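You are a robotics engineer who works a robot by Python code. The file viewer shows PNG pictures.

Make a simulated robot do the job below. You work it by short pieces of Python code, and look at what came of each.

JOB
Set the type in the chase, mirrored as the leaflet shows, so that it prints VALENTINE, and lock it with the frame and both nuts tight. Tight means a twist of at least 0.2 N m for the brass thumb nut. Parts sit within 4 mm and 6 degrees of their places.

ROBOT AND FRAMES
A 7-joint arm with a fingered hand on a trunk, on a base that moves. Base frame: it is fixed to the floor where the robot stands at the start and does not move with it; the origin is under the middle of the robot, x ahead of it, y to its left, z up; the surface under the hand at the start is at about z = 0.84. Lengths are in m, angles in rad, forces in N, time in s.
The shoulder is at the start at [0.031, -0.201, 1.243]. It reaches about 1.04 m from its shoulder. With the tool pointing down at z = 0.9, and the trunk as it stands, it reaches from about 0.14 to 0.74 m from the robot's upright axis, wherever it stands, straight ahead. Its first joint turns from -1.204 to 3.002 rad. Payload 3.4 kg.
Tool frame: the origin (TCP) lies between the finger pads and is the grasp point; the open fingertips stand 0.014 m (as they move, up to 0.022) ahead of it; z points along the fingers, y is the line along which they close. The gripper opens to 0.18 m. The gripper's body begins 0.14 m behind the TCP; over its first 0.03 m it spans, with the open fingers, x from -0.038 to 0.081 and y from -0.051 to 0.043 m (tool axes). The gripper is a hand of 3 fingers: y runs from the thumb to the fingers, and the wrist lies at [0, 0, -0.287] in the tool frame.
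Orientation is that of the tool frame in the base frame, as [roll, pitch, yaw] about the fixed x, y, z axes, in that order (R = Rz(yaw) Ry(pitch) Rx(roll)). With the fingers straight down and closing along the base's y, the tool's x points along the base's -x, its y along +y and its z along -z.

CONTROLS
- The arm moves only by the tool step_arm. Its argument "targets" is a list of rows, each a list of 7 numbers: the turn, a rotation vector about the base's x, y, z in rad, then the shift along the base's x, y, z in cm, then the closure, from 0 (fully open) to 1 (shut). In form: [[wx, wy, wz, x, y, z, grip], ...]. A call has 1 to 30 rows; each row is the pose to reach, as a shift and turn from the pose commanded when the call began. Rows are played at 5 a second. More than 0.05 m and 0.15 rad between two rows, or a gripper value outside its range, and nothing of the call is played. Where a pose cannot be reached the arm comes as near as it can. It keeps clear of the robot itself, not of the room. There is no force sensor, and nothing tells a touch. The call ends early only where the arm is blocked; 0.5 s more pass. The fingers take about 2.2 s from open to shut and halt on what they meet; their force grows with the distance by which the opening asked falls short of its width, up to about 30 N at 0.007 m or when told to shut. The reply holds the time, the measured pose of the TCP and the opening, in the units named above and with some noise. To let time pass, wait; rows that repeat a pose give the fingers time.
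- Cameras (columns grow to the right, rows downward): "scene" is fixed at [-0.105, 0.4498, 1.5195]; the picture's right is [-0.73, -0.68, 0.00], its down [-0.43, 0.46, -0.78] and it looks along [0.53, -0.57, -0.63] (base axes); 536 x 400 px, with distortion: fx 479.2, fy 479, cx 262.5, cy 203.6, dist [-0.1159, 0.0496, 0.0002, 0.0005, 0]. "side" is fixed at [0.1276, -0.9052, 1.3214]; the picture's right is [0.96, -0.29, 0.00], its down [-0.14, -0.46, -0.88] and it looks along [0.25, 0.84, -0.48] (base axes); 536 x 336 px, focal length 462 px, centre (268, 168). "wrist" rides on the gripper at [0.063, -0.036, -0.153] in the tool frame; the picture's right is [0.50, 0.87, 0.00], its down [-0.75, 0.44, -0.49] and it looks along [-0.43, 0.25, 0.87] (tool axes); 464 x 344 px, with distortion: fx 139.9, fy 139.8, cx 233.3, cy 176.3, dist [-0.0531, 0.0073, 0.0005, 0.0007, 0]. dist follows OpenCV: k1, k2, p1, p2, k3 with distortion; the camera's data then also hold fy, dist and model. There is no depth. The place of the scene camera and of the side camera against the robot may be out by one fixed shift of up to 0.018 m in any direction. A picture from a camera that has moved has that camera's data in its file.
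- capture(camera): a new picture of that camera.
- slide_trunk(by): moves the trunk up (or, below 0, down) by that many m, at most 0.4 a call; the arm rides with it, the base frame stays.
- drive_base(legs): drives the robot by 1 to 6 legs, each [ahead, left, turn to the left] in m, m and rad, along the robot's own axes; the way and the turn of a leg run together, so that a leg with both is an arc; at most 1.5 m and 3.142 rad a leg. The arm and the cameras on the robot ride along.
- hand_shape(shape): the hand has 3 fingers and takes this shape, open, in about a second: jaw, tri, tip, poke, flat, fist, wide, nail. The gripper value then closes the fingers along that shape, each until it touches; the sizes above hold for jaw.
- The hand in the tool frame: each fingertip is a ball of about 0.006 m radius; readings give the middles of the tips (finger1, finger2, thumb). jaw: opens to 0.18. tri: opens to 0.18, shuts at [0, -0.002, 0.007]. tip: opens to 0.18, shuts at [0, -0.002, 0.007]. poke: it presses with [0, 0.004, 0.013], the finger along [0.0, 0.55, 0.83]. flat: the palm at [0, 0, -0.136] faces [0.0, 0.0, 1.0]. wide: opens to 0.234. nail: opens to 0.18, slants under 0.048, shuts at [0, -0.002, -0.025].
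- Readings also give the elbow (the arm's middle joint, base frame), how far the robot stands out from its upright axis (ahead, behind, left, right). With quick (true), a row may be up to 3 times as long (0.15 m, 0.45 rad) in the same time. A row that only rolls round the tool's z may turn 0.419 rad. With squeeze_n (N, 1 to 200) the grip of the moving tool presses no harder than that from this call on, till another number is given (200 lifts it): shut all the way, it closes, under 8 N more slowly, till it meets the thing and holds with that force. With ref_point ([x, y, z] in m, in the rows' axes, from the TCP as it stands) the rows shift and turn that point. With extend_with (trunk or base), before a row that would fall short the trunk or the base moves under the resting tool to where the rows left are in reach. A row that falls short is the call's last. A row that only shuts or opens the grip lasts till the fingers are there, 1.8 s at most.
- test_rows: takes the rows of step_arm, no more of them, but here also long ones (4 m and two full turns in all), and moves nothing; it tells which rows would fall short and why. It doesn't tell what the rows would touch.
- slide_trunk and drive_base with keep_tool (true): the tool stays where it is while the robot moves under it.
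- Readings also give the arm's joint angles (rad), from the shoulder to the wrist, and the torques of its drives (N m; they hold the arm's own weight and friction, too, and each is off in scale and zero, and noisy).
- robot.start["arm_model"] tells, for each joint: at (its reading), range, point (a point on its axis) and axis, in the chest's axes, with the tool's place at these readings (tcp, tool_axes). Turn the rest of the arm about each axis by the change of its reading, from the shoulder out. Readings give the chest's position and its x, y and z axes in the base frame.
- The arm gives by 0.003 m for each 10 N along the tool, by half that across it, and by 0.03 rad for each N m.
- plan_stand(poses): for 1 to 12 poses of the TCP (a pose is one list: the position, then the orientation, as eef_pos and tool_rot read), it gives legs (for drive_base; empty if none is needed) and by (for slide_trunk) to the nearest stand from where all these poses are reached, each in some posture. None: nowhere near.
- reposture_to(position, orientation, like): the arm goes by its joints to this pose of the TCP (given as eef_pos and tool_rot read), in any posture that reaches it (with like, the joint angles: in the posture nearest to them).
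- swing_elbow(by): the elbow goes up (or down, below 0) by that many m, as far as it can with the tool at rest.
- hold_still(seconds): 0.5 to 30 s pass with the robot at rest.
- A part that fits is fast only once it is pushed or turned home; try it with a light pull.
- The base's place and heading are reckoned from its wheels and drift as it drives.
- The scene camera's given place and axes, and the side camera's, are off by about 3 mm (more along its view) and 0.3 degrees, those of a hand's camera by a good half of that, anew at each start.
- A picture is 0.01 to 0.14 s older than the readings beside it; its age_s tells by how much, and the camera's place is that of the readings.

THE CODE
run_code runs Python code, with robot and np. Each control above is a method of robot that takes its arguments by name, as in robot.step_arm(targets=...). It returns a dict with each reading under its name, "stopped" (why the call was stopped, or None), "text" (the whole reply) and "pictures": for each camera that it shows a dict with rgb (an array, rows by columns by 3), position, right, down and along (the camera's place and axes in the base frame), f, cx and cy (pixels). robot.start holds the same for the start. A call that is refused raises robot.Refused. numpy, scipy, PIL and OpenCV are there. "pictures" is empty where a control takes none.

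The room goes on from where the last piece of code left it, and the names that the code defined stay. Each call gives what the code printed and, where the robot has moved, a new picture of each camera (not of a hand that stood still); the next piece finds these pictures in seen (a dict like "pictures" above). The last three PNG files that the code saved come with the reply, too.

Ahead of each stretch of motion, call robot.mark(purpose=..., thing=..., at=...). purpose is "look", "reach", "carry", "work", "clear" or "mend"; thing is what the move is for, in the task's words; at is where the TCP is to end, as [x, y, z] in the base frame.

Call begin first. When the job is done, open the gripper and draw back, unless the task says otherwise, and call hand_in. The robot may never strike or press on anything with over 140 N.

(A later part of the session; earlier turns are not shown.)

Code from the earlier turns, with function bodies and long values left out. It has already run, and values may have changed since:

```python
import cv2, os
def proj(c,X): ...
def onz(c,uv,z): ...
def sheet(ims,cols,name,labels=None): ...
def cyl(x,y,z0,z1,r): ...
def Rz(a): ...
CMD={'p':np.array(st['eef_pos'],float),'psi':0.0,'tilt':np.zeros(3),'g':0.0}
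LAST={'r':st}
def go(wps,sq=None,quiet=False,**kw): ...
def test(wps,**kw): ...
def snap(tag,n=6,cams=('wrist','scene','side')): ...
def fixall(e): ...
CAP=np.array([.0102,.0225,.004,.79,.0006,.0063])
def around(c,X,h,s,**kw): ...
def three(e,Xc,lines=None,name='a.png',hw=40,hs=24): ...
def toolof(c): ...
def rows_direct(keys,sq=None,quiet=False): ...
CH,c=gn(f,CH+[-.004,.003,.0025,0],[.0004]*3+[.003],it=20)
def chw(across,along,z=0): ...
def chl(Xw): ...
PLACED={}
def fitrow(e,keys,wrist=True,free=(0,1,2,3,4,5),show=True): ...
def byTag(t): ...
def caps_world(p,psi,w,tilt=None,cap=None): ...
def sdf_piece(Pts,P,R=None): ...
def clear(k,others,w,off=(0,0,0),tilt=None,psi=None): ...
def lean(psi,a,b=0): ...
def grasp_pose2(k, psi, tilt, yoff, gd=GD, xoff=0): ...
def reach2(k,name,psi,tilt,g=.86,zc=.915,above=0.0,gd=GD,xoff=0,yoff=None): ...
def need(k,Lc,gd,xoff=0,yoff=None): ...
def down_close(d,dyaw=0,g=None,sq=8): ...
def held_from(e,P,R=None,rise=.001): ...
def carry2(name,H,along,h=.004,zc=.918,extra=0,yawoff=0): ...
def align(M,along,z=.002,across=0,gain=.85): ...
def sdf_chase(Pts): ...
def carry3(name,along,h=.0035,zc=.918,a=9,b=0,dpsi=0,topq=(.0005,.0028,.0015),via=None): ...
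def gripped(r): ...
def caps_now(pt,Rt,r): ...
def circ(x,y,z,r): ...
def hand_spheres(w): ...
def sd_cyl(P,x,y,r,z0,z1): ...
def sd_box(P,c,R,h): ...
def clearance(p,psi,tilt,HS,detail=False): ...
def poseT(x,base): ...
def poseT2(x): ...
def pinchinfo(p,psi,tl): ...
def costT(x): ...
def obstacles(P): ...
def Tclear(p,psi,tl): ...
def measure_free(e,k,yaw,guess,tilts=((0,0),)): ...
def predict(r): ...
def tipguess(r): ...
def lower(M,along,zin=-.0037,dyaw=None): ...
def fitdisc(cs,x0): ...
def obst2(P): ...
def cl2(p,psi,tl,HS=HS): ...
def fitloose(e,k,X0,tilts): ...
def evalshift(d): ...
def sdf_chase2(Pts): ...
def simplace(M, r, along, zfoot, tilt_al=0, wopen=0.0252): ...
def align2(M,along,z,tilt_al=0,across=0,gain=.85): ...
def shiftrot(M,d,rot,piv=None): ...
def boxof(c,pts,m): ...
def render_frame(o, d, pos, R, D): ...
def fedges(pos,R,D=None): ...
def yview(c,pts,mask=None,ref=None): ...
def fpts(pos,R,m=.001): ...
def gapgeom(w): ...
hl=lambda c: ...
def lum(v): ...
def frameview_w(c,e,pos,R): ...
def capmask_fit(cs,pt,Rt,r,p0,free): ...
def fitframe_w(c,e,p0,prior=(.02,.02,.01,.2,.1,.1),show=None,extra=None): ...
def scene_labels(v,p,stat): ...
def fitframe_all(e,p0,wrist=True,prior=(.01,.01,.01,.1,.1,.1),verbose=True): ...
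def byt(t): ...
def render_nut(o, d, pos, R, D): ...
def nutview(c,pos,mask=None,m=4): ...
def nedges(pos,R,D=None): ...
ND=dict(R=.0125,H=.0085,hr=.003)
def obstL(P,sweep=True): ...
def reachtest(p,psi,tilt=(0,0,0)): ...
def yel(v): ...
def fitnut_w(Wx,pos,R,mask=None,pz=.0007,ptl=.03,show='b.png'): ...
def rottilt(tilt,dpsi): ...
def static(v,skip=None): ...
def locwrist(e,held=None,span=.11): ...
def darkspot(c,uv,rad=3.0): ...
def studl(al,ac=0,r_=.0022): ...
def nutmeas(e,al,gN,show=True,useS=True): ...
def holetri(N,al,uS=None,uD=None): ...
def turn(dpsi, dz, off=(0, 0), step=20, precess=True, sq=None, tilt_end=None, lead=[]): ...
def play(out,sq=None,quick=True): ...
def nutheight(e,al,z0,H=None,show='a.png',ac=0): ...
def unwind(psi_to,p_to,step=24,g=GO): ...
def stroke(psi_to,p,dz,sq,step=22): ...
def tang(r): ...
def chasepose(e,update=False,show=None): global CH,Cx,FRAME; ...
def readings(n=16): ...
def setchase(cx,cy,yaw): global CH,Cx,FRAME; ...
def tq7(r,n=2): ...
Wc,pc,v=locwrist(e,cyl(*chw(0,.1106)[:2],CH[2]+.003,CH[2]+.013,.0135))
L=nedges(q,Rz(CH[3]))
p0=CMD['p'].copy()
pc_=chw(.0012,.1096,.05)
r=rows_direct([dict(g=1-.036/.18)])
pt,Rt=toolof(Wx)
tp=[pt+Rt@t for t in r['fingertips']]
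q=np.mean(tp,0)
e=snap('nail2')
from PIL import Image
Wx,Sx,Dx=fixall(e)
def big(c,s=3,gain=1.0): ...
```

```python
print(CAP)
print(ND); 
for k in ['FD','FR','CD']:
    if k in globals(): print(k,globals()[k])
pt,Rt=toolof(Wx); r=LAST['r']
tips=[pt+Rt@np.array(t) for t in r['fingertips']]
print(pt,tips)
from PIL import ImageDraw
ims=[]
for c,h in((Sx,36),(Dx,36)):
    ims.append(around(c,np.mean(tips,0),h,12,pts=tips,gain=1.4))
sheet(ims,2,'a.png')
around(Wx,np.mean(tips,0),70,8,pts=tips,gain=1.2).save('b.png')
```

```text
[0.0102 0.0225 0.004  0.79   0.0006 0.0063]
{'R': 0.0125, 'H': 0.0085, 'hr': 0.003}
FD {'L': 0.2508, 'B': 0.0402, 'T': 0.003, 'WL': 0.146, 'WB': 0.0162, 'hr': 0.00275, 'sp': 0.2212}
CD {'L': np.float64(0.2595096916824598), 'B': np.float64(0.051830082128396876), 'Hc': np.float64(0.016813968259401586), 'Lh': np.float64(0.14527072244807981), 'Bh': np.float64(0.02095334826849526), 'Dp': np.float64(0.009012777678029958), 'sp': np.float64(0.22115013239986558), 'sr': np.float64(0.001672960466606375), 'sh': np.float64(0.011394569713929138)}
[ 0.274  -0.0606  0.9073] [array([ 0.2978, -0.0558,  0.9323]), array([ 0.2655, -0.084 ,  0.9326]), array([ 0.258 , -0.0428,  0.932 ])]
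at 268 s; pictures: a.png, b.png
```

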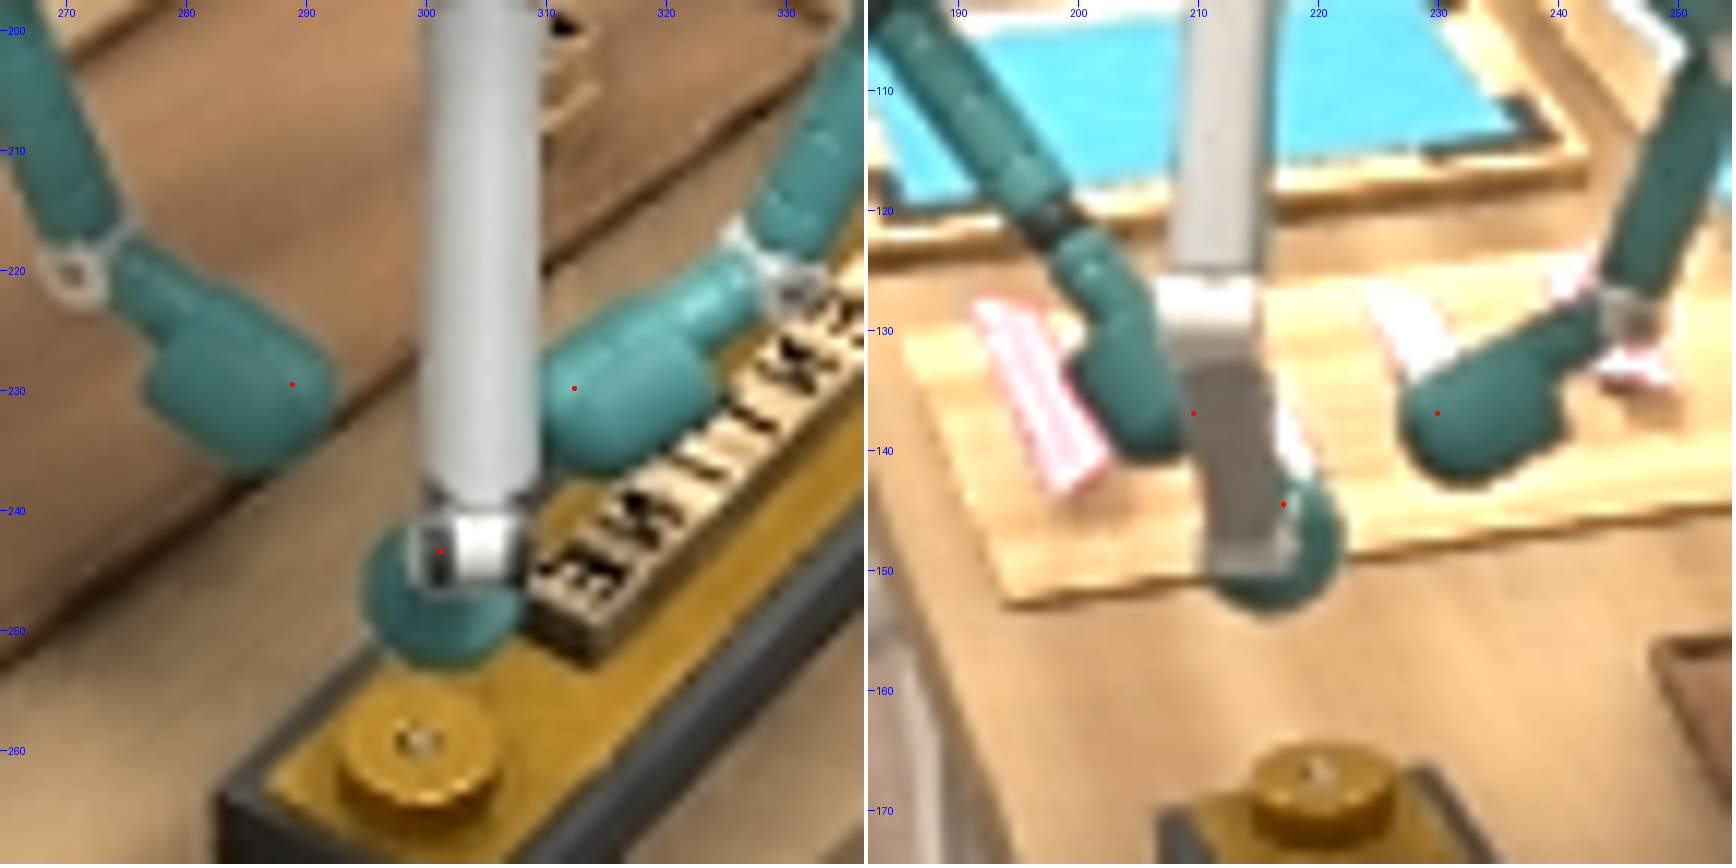

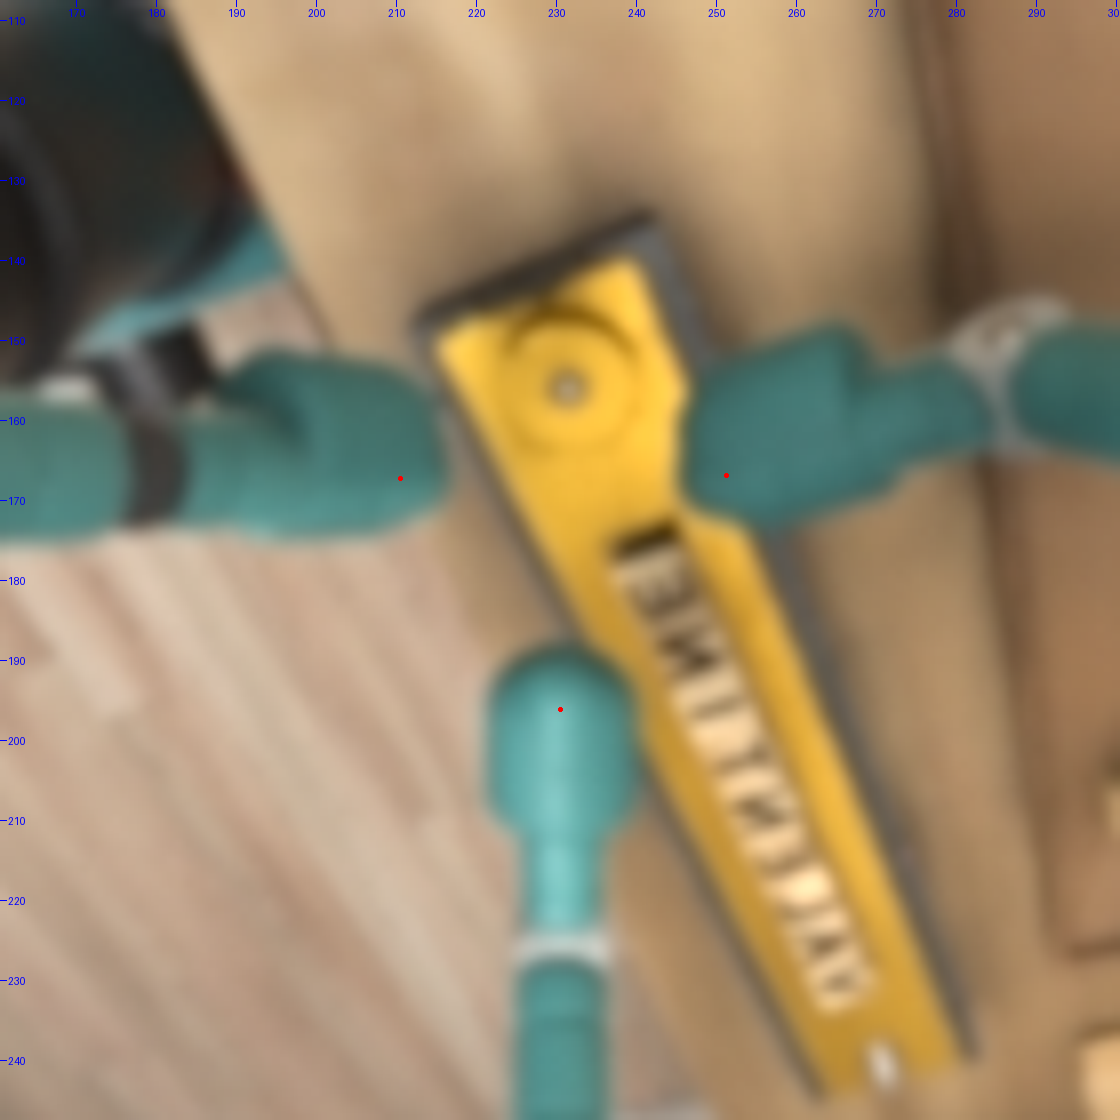

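```python
for t in ['atNL','gripNL','liftNL','onNL2','turnL1','turnL2','turnL3','turnL4','turnL5','tightL1','tightL2','offL','lowL','twL1','nail1']:
    E=byt(t); r=E['r']; W_=fixall(E)[0]; pt_,Rt_=toolof(W_)
    F=np.array(r['fingertips'])*1e3; D3=np.array([[.866,.5],[-.866,.5],[0,-1]])
    print(t,'cmdz %.1f'%((E['cmd']['p'][2]-CH[2])*1e3),'readz %.1f'%((r['eef_pos'][2]-CH[2])*1e3),'truez %.1f'%((pt_[2]-CH[2])*1e3),'psi %.0f'%E['cmd']['psi'],'g %.3f'%E['cmd']['g'],'w',r['width'],'rad',[round(float(d@f[:2]),1) for d,f in zip(D3,F)],'tang',[round(float(d[0]*f[1]-d[1]*f[0]),1) for d,f in zip(D3,F)],'z',F[:,2].round(1),'tq',r['joint torques'])
```

```text
atNL cmdz -3.4 readz -0.2 truez -0.6 psi 348 g 0.822 w 0.0316 rad [22.5, 22.4, 22.3] tang [-0.1, -0.1, 0.5] z [7.4 7.1 6.6] tq [18.11, 0.13, 6.86, 1.11, 0.31, 0.09, -0.03]
gripNL cmdz -3.6 readz -0.5 truez -1.6 psi 348 g 0.922 w 0.0223 rad [17.1, 16.6, 16.9] tang [0.0, -0.3, 0.1] z [7.4 7.6 6. ] tq [19.4, -1.09, 8.66, 1.17, 0.43, -0.37, 0.06]
liftNL cmdz 26.3 readz 27.5 truez 28.3 psi 348 g 0.922 w 0.0218 rad [17.1, 16.6, 16.7] tang [0.0, -0.3, 0.2] z [7.4 7.6 6.9] tq [20.34, -1.08, 9.13, 0.42, 0.74, 0.16, -0.09]
onNL2 cmdz 19.5 readz 22.6 truez 21.1 psi 322 g 0.922 w 0.0214 rad [17.1, 16.6, 16.7] tang [0.0, -0.3, -0.4] z [7.4 7.6 6.4] tq [14.98, -0.1, 5.96, 1.77, 0.39, -0.01, -0.01]
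turnL1 cmdz 18.5 readz 21.0 truez 19.7 psi 24 g 0.922 w 0.0221 rad [15.9, 16.1, 16.7] tang [0.7, 1.7, -0.4] z [5.7 6.8 6.4] tq [13.34, 2.21, 5.76, 3.01, 0.69, -0.31, -0.01]
turnL2 cmdz 18.9 readz 20.0 truez 19.2 psi 38 g 0.933 w 0.0218 rad [15.8, 16.9, 17.1] tang [-0.9, 0.3, 0.3] z [6.5 7.8 6.9] tq [15.03, 1.98, 5.81, 2.84, 0.31, 0.44, -0.06]
turnL3 cmdz 18.8 readz 18.4 truez 17.9 psi 40 g 0.933 w 0.0223 rad [16.7, 16.3, 17.1] tang [-0.5, 0.4, -0.2] z [7.3 7.  6.9] tq [14.28, 1.39, 7.05, 3.29, 0.81, -0.45, -0.08]
turnL4 cmdz 18.8 readz 19.3 truez 20.0 psi 40 g 0.933 w 0.0231 rad [16.1, 15.9, 15.8] tang [1.0, -0.1, 0.4] z [7.7 6.8 6.2] tq [15.43, 1.78, 7.79, 3.68, 0.66, -0.48, -0.05]
turnL5 cmdz 18.7 readz 19.2 truez 18.9 psi 40 g 0.933 w 0.0228 rad [16.3, 15.4, 15.9] tang [-2.5, 1.0, -0.1] z [6.6 7.2 5.7] tq [12.73, 0.65, 5.94, 4.01, 1.82, -0.46, 0.07]
tightL1 cmdz 18.7 readz 19.4 truez 19.0 psi 235 g 0.933 w 0.0221 rad [14.3, 14.3, 15.8] tang [-4.3, -4.3, 0.2] z [6.5 7.5 5.9] tq [16.45, 1.51, 7.63, 2.47, 0.63, 0.37, 0.12]
tightL2 cmdz 18.7 readz 19.9 truez 19.6 psi 211 g 0.933 w 0.0139 rad [-6.3, 2.4, 9.0] tang [7.7, 10.5, -0.1] z [-0.2  2.3  4. ] tq [16.52, 2.5, 6.13, 0.96, 0.09, 0.96, -0.01]
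offL cmdz 27.7 readz 28.3 truez 28.2 psi 225 g 0.811 w 0.0365 rad [28.5, 23.4, 23.6] tang [-1.4, -0.3, 0.0] z [7.8 7.5 6.8] tq [16.65, 1.35, 6.5, 2.73, 0.66, -0.05, -0.15]
lowL cmdz 16.0 readz 19.5 truez 17.1 psi 225 g 0.811 w 0.0351 rad [22.7, 23.4, 23.6] tang [-0.2, -0.3, 0.0] z [6.9 7.5 6.8] tq [14.74, 0.15, 5.65, 1.5, 0.16, -0.29, -0.01]
twL1 cmdz 16.0 readz 19.0 truez 17.5 psi 213 g 0.933 w 0.0274 rad [18.6, 16.5, 16.3] tang [-0.8, -2.5, 0.2] z [7.3 4.9 3.9] tq [14.58, 1.72, 4.94, 3.82, 2.1, 0.37, 0.07]
nail1 cmdz 50.0 readz 51.9 truez 51.1 psi 221 g 0.800 w 0.0352 rad [24.2, 24.8, 24.0] tang [-0.2, 0.6, -0.3] z [-25.  -25.4 -24.6] tq [15.72, 0.69, 7.21, 1.66, 0.63, 0.04, -0.07]
at 268 s; pictures: none, as the robot has not moved
```

```python
for i in range(3):
    x=robot.capture(camera='wrist'); print(x.get('joint torques'),x.get('fingertips'),x.get('time_s'))
def im(E,c='wrist',s=2,g=1.0):
    a=np.clip(np.asarray(E[c]['rgb'],float)*g,0,255).astype(np.uint8); return Image.fromarray(a).resize((a.shape[1]*s,a.shape[0]*s),Image.BICUBIC)
sheet([im(byt(t)) for t in ['turnL3','tightL1','tightL2','twL1']],2,'a.png',labels=['turnL3','tightL1','tightL2','twL1'])
```

```text
None None None
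None None None
None None None
at 268 s; pictures: a.png
```

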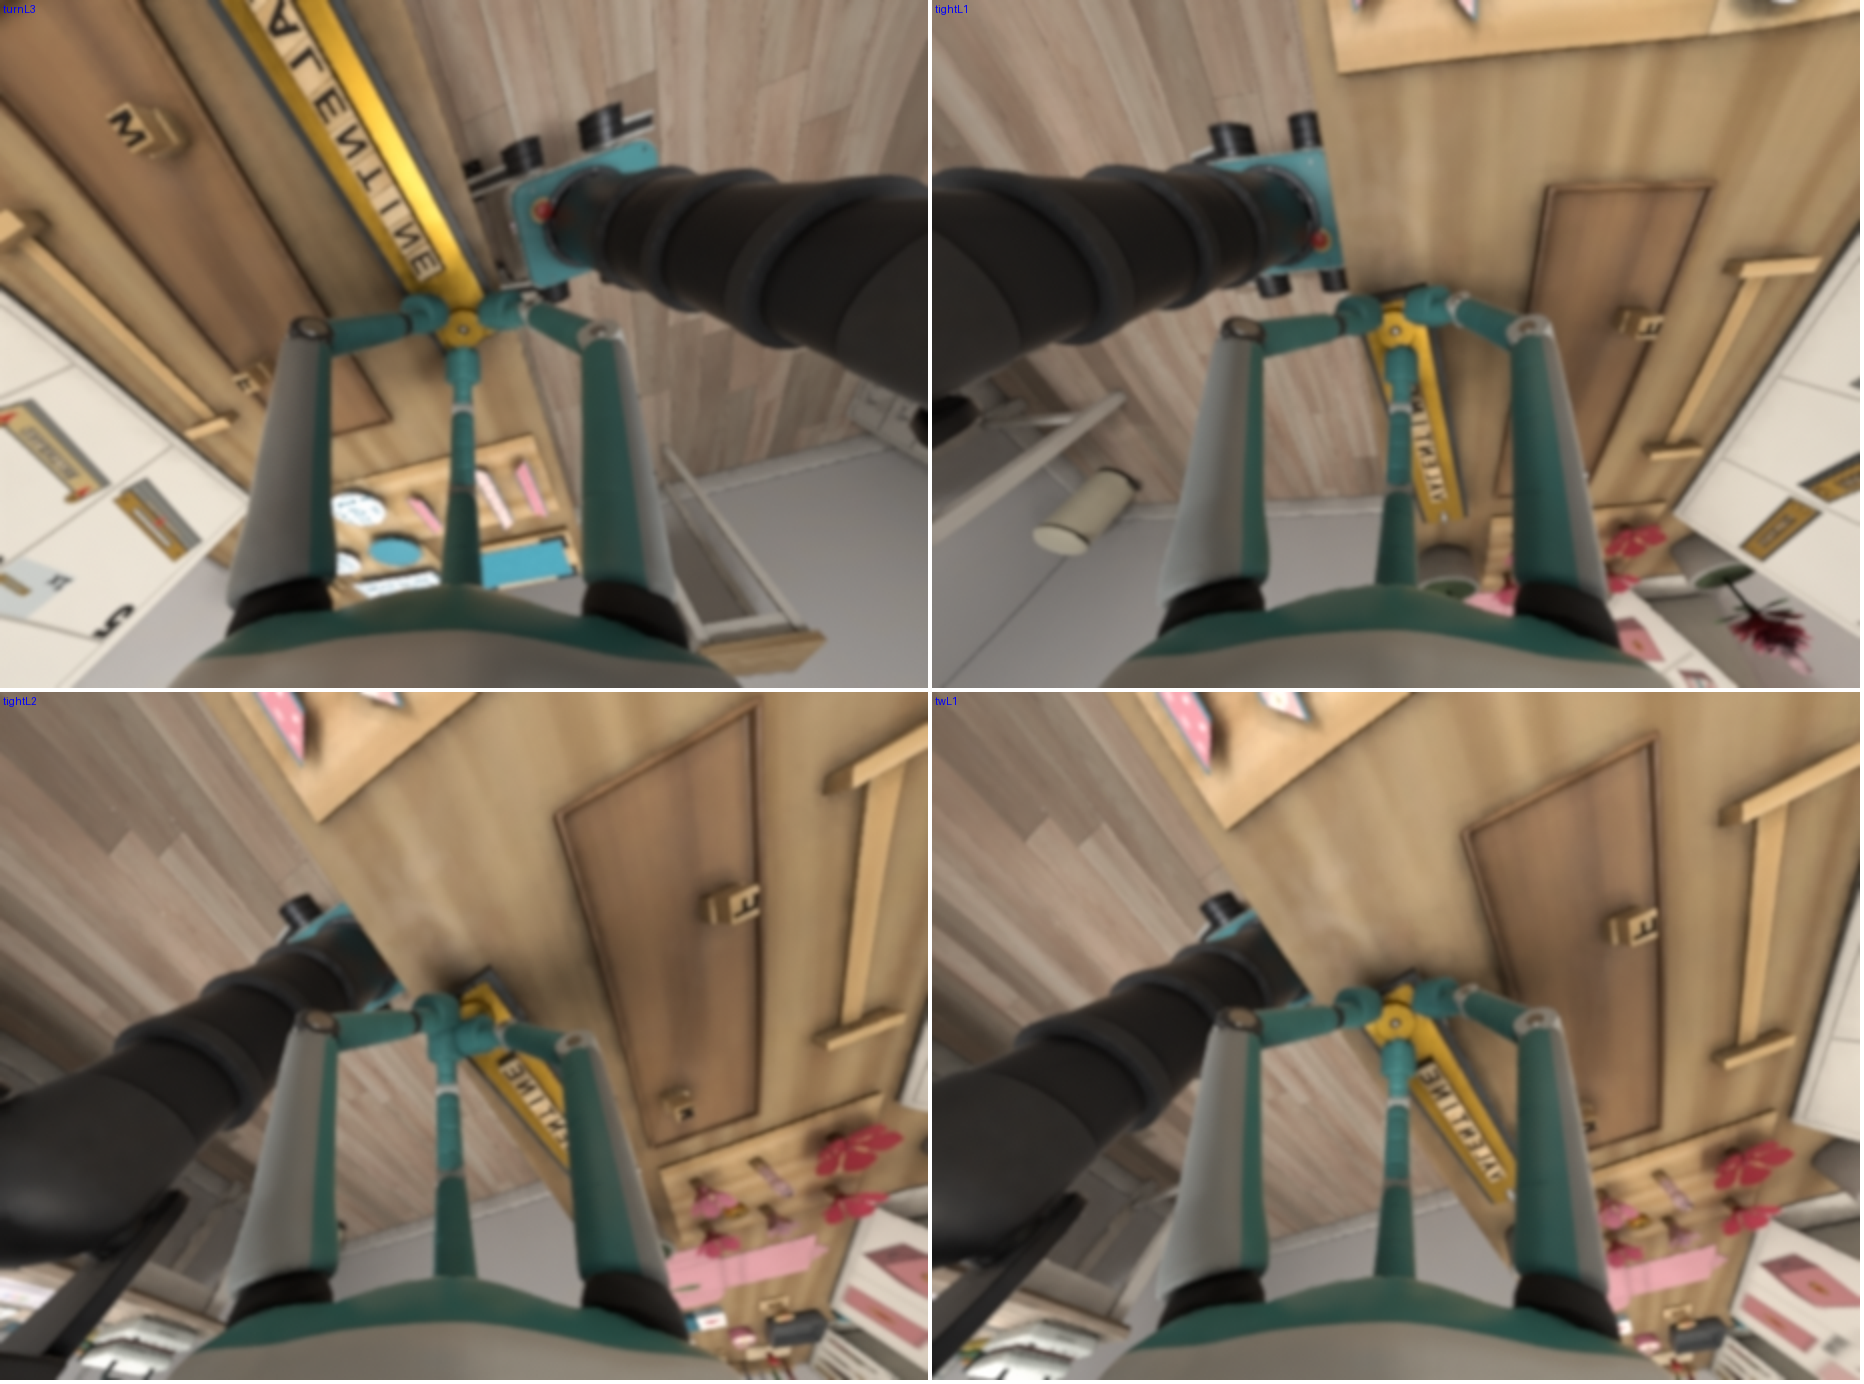

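```python
p=chasepose(e,update=True)
print({k:(chl(v[:3])*1e3).round(1) for k,v in PLACED.items()})
Wx,Sx,Dx=fixall(e); pt,Rt=toolof(Wx)
print('wrist',(chl(onz(Wx,(231.5,156),CH[2]+.0118))*1e3).round(1))
print('scene',(chl(onz(Sx,(299.4,259.2),CH[2]+.0118))*1e3).round(1))
print('side',(chl(onz(Dx,(220.2,166.9),CH[2]+.0118))*1e3).round(1))
print('tool',(chl(pt)*1e3).round(1),'cmd',(chl(CMD['p'])*1e3).round(1))
for k in ['TD','TY','TP']:
    if k in globals(): print(k,globals()[k])
```

```text
chase: left stud [-0.7  0. ] right stud [-0.1  0. ] yaw 0.15 14.4
{'V': array([  0.3, -64.4,  -9.7]), 'A': array([  0.4, -48.3,  -9.4]), 'L': array([ -0.1, -32.5,  -9.7]), 'E': array([  0.2, -16.8,  -9.3]), 'N': array([ 0.2, -0.1, -9.7]), 'p5': array([ 0. , 15.4, -9.6]), 'I': array([ 0. , 31.4, -9.6]), 'p3': array([ 0. , 47.4, -9.6]), 'p2': array([-0. , 63.7, -9.5])}
wrist [  0.9 110.8  11.8]
scene [  0.5 110.6  11.8]
side [  0.7 112.9  11.8]
tool [  1.3 111.3  51.1] cmd [  1.9 109.6  50. ]
at 268 s; pictures: none, as the robot has not moved
```

```python
pL=chw(.0012,.1090,-.0121)
print(test([dict(p=pL+[0,0,.012],psi=212,g=1-31/180),dict(p=pL,v=.006)],v=.025))
robot.mark(purpose='reach',thing='left brass thumb nut',at=[float(x) for x in pL])
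r=go([dict(p=pL+[0,0,.012],psi=212,g=1-31/180),dict(p=pL,v=.006)],v=.025)
e=snap('nailL1'); Wx,Sx,Dx=fixall(e); pt,Rt=toolof(Wx)
def frep(r):
    F=np.array(r['fingertips'])*1e3; D3=np.array([[.866,.5],[-.866,.5],[0,-1]])
    print('   w',r['width'],'rad',[round(float(d@f[:2]),1) for d,f in zip(D3,F)],'tang',[round(float(d[0]*f[1]-d[1]*f[0]),1) for d,f in zip(D3,F)],'z',F[:,2].round(1),'tq',r['joint torques'])
frep(r); print('tool',(chl(pt)*1e3).round(1))
three(e,chw(0,.1106,.010),hw=46,hs=28)
```

```text
6 rows: every row is in reach
None
t 269.6 stopped None pos [0.2732, -0.0612, 0.8453] err mm [-0.8  1.7  1.2] rot err deg [-0.01  0.19 -0.09] w 0.0311 q [1.384, 0.637, -1.709, 2.304, -1.883, 1.497, -0.438]
   w 0.0311 rad [22.3, 22.6, 22.5] tang [0.3, -0.3, -0.9] z [-25.2 -25.4 -24.3] tq [15.6, 0.88, 6.55, 2.88, 0.54, -0.11, -0.16]
tool [  0.4 111.9 -10.9]
at 270 s; pictures: scene, wrist, side, a.png
```

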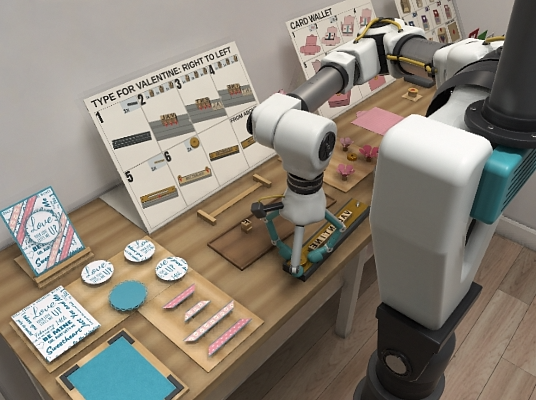

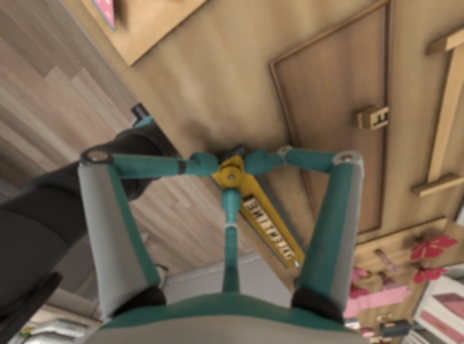

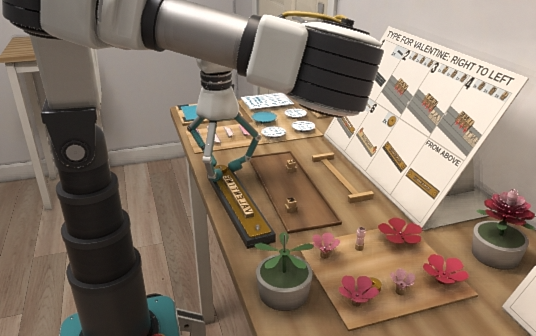

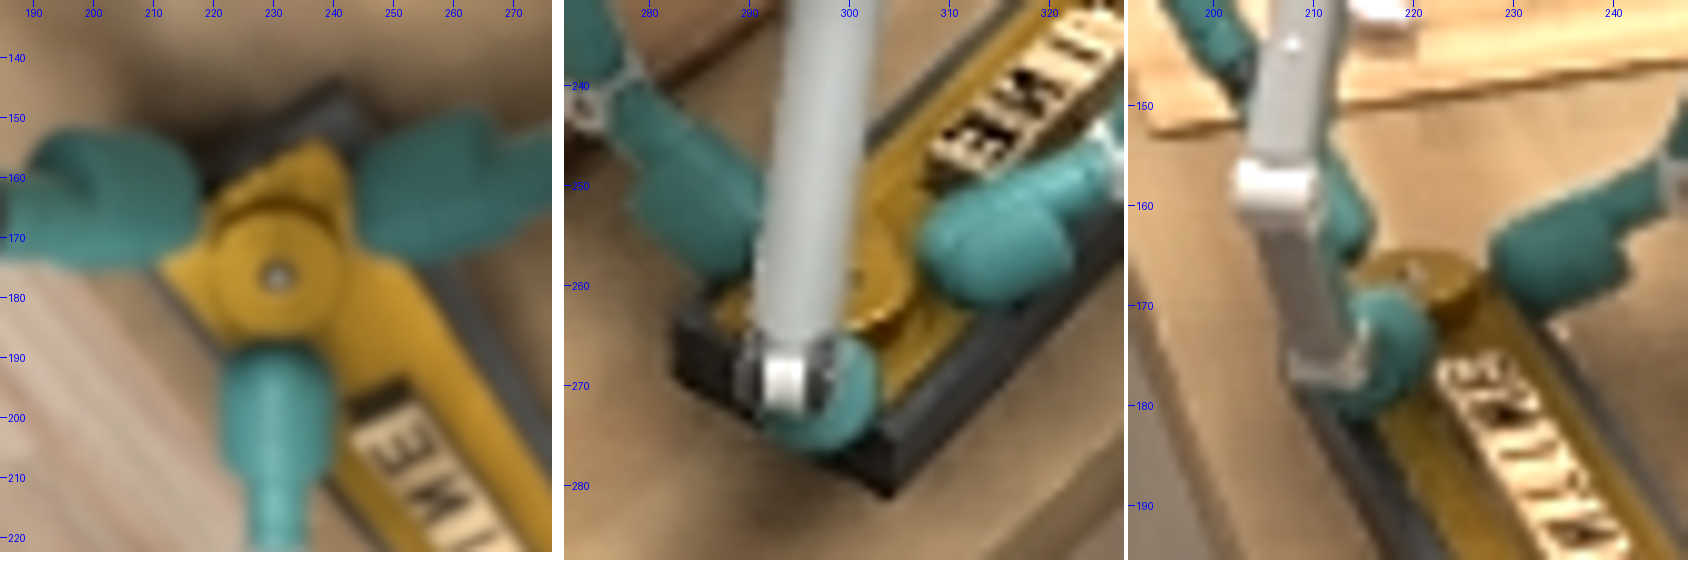

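```python
pL=chw(.0012,.1082,-.0151)
r=rows_direct([dict(p=pL)]); frep(r)
e=snap('nailL2'); Wx,Sx,Dx=fixall(e); pt,Rt=toolof(Wx); print('tool',(chl(pt)*1e3).round(1))
def studw(e,z=.0118,al=.1106):
    Wx=fixall(e)[0]; pt,Rt=toolof(Wx); uv=darkspot(Wx,proj(Wx,chw(0,al,z))); P=onz(Wx,uv,CH[2]+z); print('   stud px',uv.round(2),'chase',(chl(P)*1e3).round(1),'tool',(Rt.T@(P-pt)*1e3).round(1)); return P
studw(byt('nailL1')); studw(e)
three(e,chw(0,.1106,.010),hw=46,hs=28)
```

```text
t 270.1 stopped None pos [0.274, -0.0626, 0.8425] err mm [-0.1  1.1  1.4] rot err deg [-0.01  0.19  0.03] w 0.0311 q [1.379, 0.637, -1.712, 2.3, -1.888, 1.494, -0.442]
   w 0.0311 rad [22.3, 22.6, 22.5] tang [0.3, -0.3, -0.9] z [-25.2 -25.4 -24.3] tq [15.63, 2.0, 6.3, 2.17, 0.55, -0.11, -0.16]
tool [  0.7 110.3 -15.2]
   stud px [231.47 175.02] chase [  1.8 113.   11.8] tool [  1.7  -0.4 -22.7]
   stud px [232.15 176.73] chase [  2.9 111.2  11.8] tool [  2.3   0.1 -27. ]
at 270 s; pictures: scene, wrist, side, a.png
```

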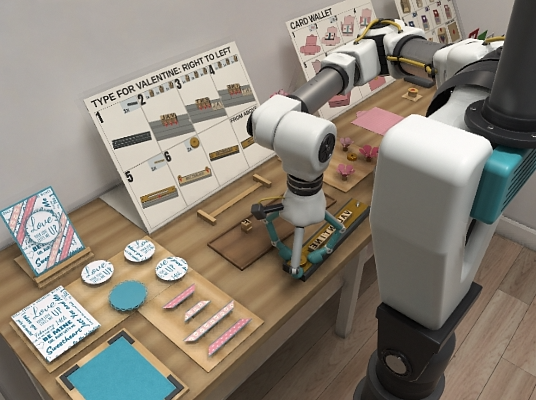

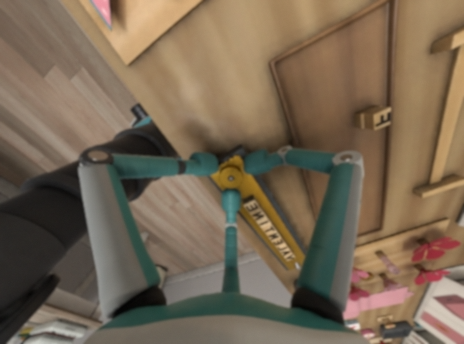

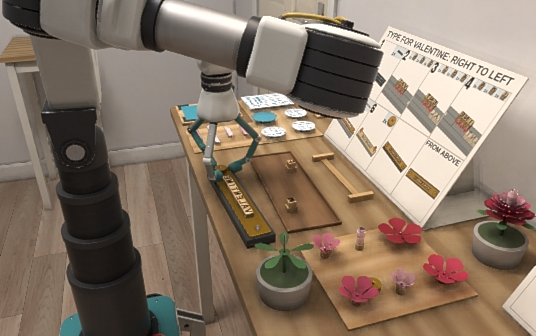

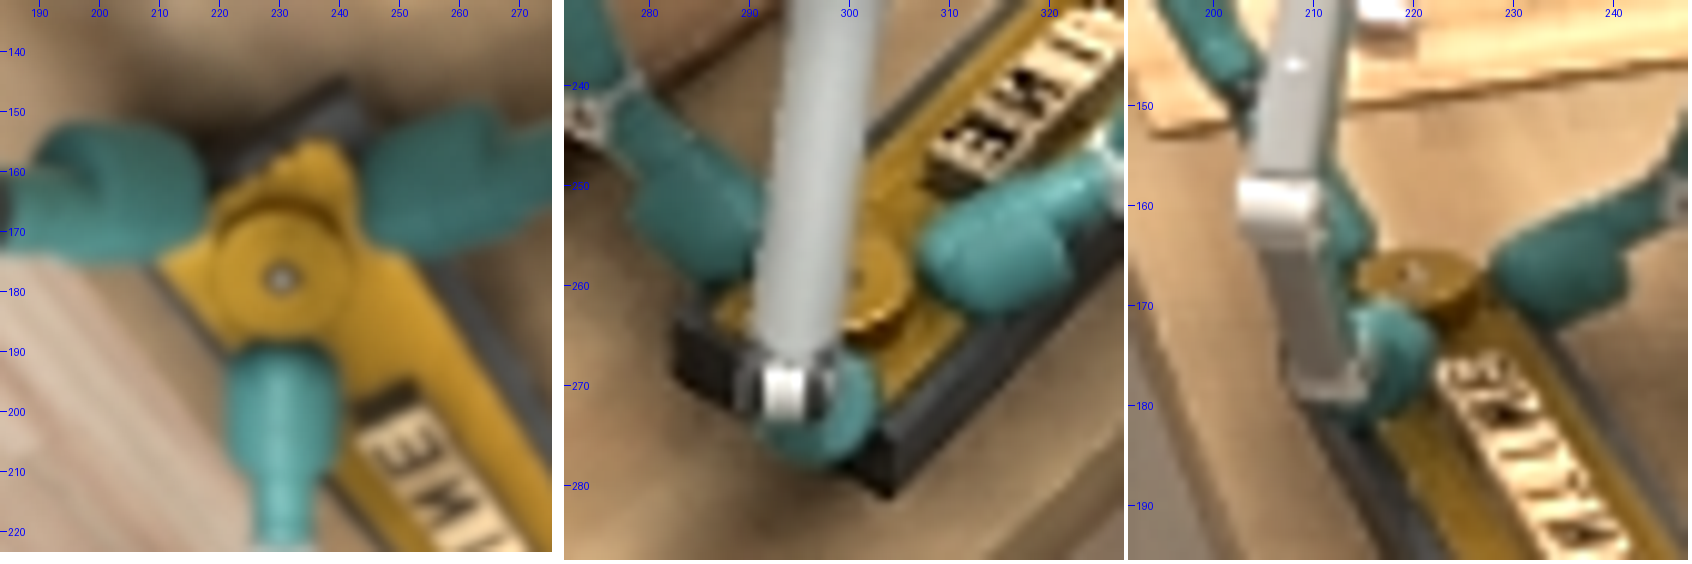

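```python
P=onz(Wx,(230.6,177.6),CH[2]+.0118); print((chl(P)*1e3).round(1),(Rt.T@(P-pt)*1e3).round(1))
pL=chw(.0012,.1084,-.0171)
r=rows_direct([dict(p=pL)]); frep(r)
e=snap('nailL3'); Wx,Sx,Dx=fixall(e); pt,Rt=toolof(Wx); print('tool',(chl(pt)*1e3).round(1))
three(e,chw(0,.1106,.010),hw=46,hs=28)
```

```text
[  0.9 111.2  11.8] [  0.6  -0.8 -27. ]
t 270.8 stopped None pos [0.2721, -0.0634, 0.8421] err mm [-2.   0.1  3. ] rot err deg [-0.01  0.19  0.03] w 0.0313 q [1.377, 0.641, -1.714, 2.302, -1.892, 1.492, -0.442]
   w 0.0313 rad [21.8, 22.6, 22.5] tang [-1.2, -0.3, -0.9] z [-25.3 -25.4 -24.3] tq [15.55, 0.68, 5.88, 2.7, 0.46, 0.13, -0.02]
tool [  1.5 109.8 -14.9]
at 271 s; pictures: scene, wrist, side, a.png
```

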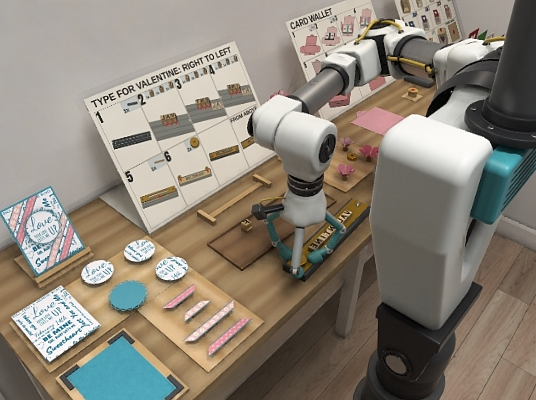

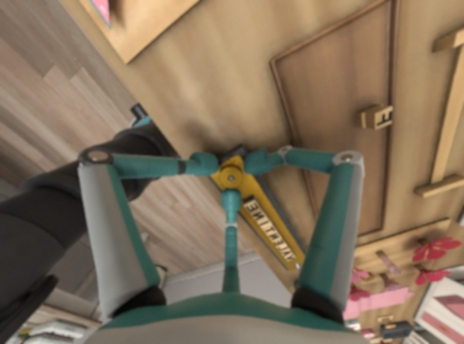

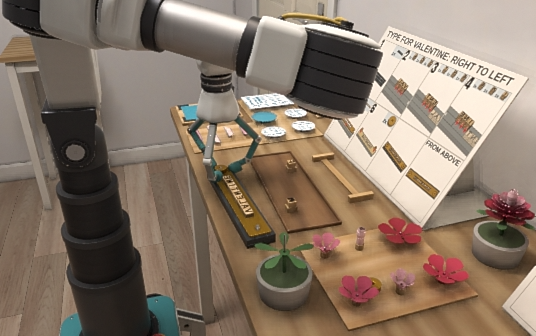

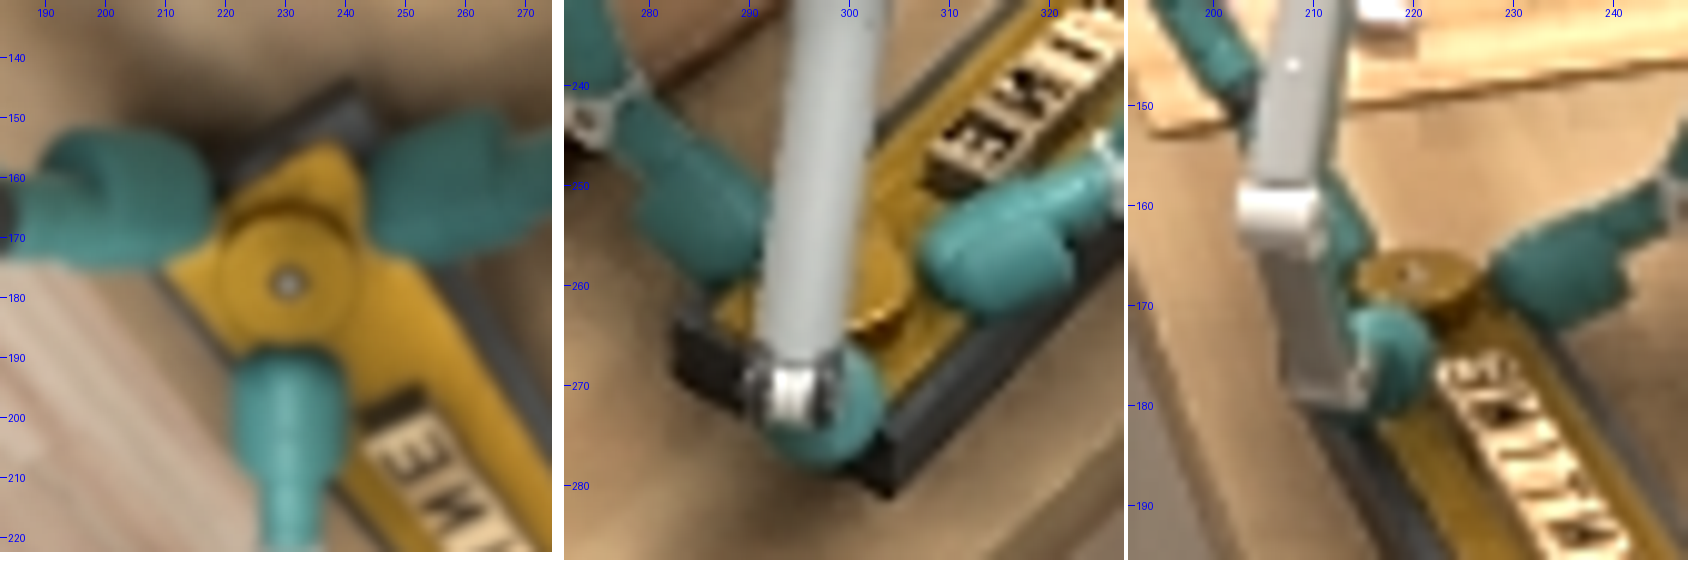

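```python
pL=chw(.0012,.1086,-.0163)
robot.mark(purpose='work',thing='left brass thumb nut',at=[float(x) for x in pL])
r=rows_direct([dict(p=pL,g=.95),dict(g=.95)],sq=24); frep(r)
e=snap('nailL4'); Wx,Sx,Dx=fixall(e); pt,Rt=toolof(Wx); print('tool',(chl(pt)*1e3).round(1))
three(e,chw(0,.1106,.010),hw=46,hs=28)
```

```text
t 271.7 stopped None pos [0.2736, -0.0608, 0.8408] err mm [-0.5  2.5  0.9] rot err deg [-0.01  0.19 -0.2 ] w 0.0268 q [1.375, 0.639, -1.714, 2.299, -1.894, 1.491, -0.44]
   w 0.0268 rad [17.1, 17.1, 19.0] tang [0.9, -0.8, 0.3] z [-26.7 -26.8 -25.6] tq [16.53, 2.71, 6.29, 2.9, 0.42, 0.61, -0.18]
tool [  0.7 111.4 -16.3]
at 272 s; pictures: scene, wrist, side, a.png
```

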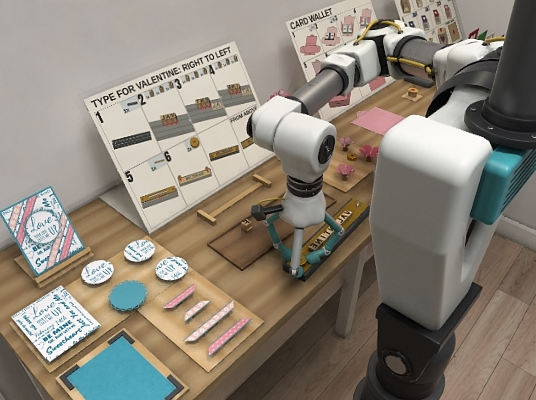

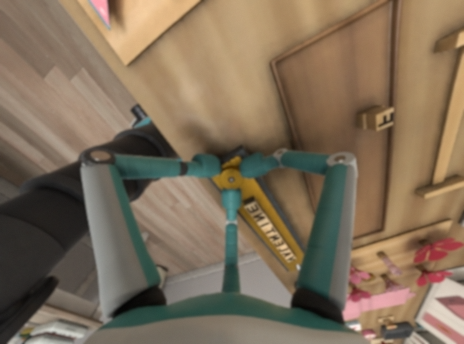

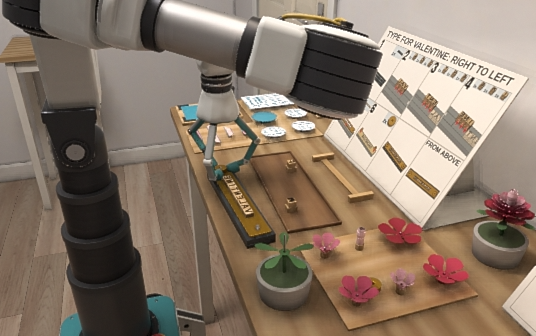

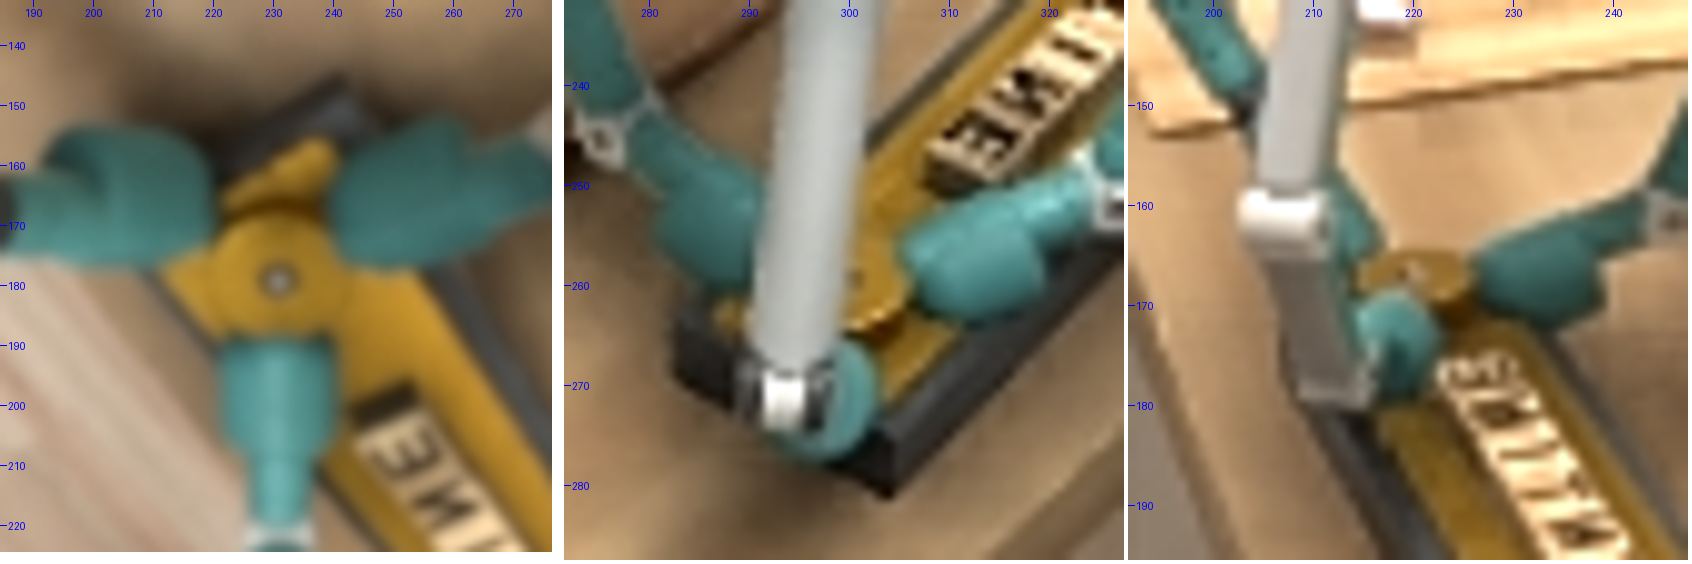

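```python
r=play(turn(-12,0,off=(0,-.0125),step=6),quick=False); frep(r)
e=snap('nailL5'); Wx,Sx,Dx=fixall(e); pt,Rt=toolof(Wx); print('tool',(chl(pt)*1e3).round(1))
three(e,chw(0,.1106,.010),hw=46,hs=28)
def chasequick(e,e0=None):
    # shift of the chase's right end between two side/scene pictures
    out=[]
    for c,Xc,h in(('side',chw(0,-.10,0),16),('scene',chw(0,-.085,0),12)):
        cam=fixall(e)[2 if c=='side' else 1]; u,v=proj(cam,Xc).round().astype(int)
        a=np.asarray(e0[c]['rgb'],np.float32).mean(-1)[v-h:v+h,u-h:u+h]; b=np.asarray(e[c]['rgb'],np.float32).mean(-1)[v-h:v+h,u-h:u+h]
        M=np.eye(2,3,dtype=np.float32)
        try:
            cc,M=cv2.findTransformECC(a,b,M,cv2.MOTION_TRANSLATION,(3,100,1e-6),None,1); d=chl(onz(cam,(u+M[0,2],v+M[1,2]),CH[2]))-chl(onz(cam,(u,v),CH[2])); out.append((c,(d[:2]*1e3).round(1),round(cc,3)))
        except Exception as ex: out.append((c,None))
    print('   chase right end shift',out)
chasequick(e,byt('nail2'))
```

```text
t 272.9 stopped None pos [0.2708, -0.0634, 0.8406] err mm [-0.9  1.1  0.7] rot err deg [ 0.23 -0.04  0.05] w 0.0263 q [1.347, 0.649, -1.689, 2.313, -1.909, 1.51, -0.236]
   w 0.0263 rad [16.6, 15.2, 18.4] tang [-2.3, -2.9, 0.0] z [-26.6 -28.1 -26.9] tq [15.15, 2.02, 6.64, 4.36, 1.33, 0.39, -0.04]
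tool [ -0.8 108.9 -15.9]
   chase right end shift [('side', array([0. , 0.2]), 0.979), ('scene', array([-0.3, -0.1]), 0.96)]
at 273 s; pictures: scene, wrist, side, a.png
```

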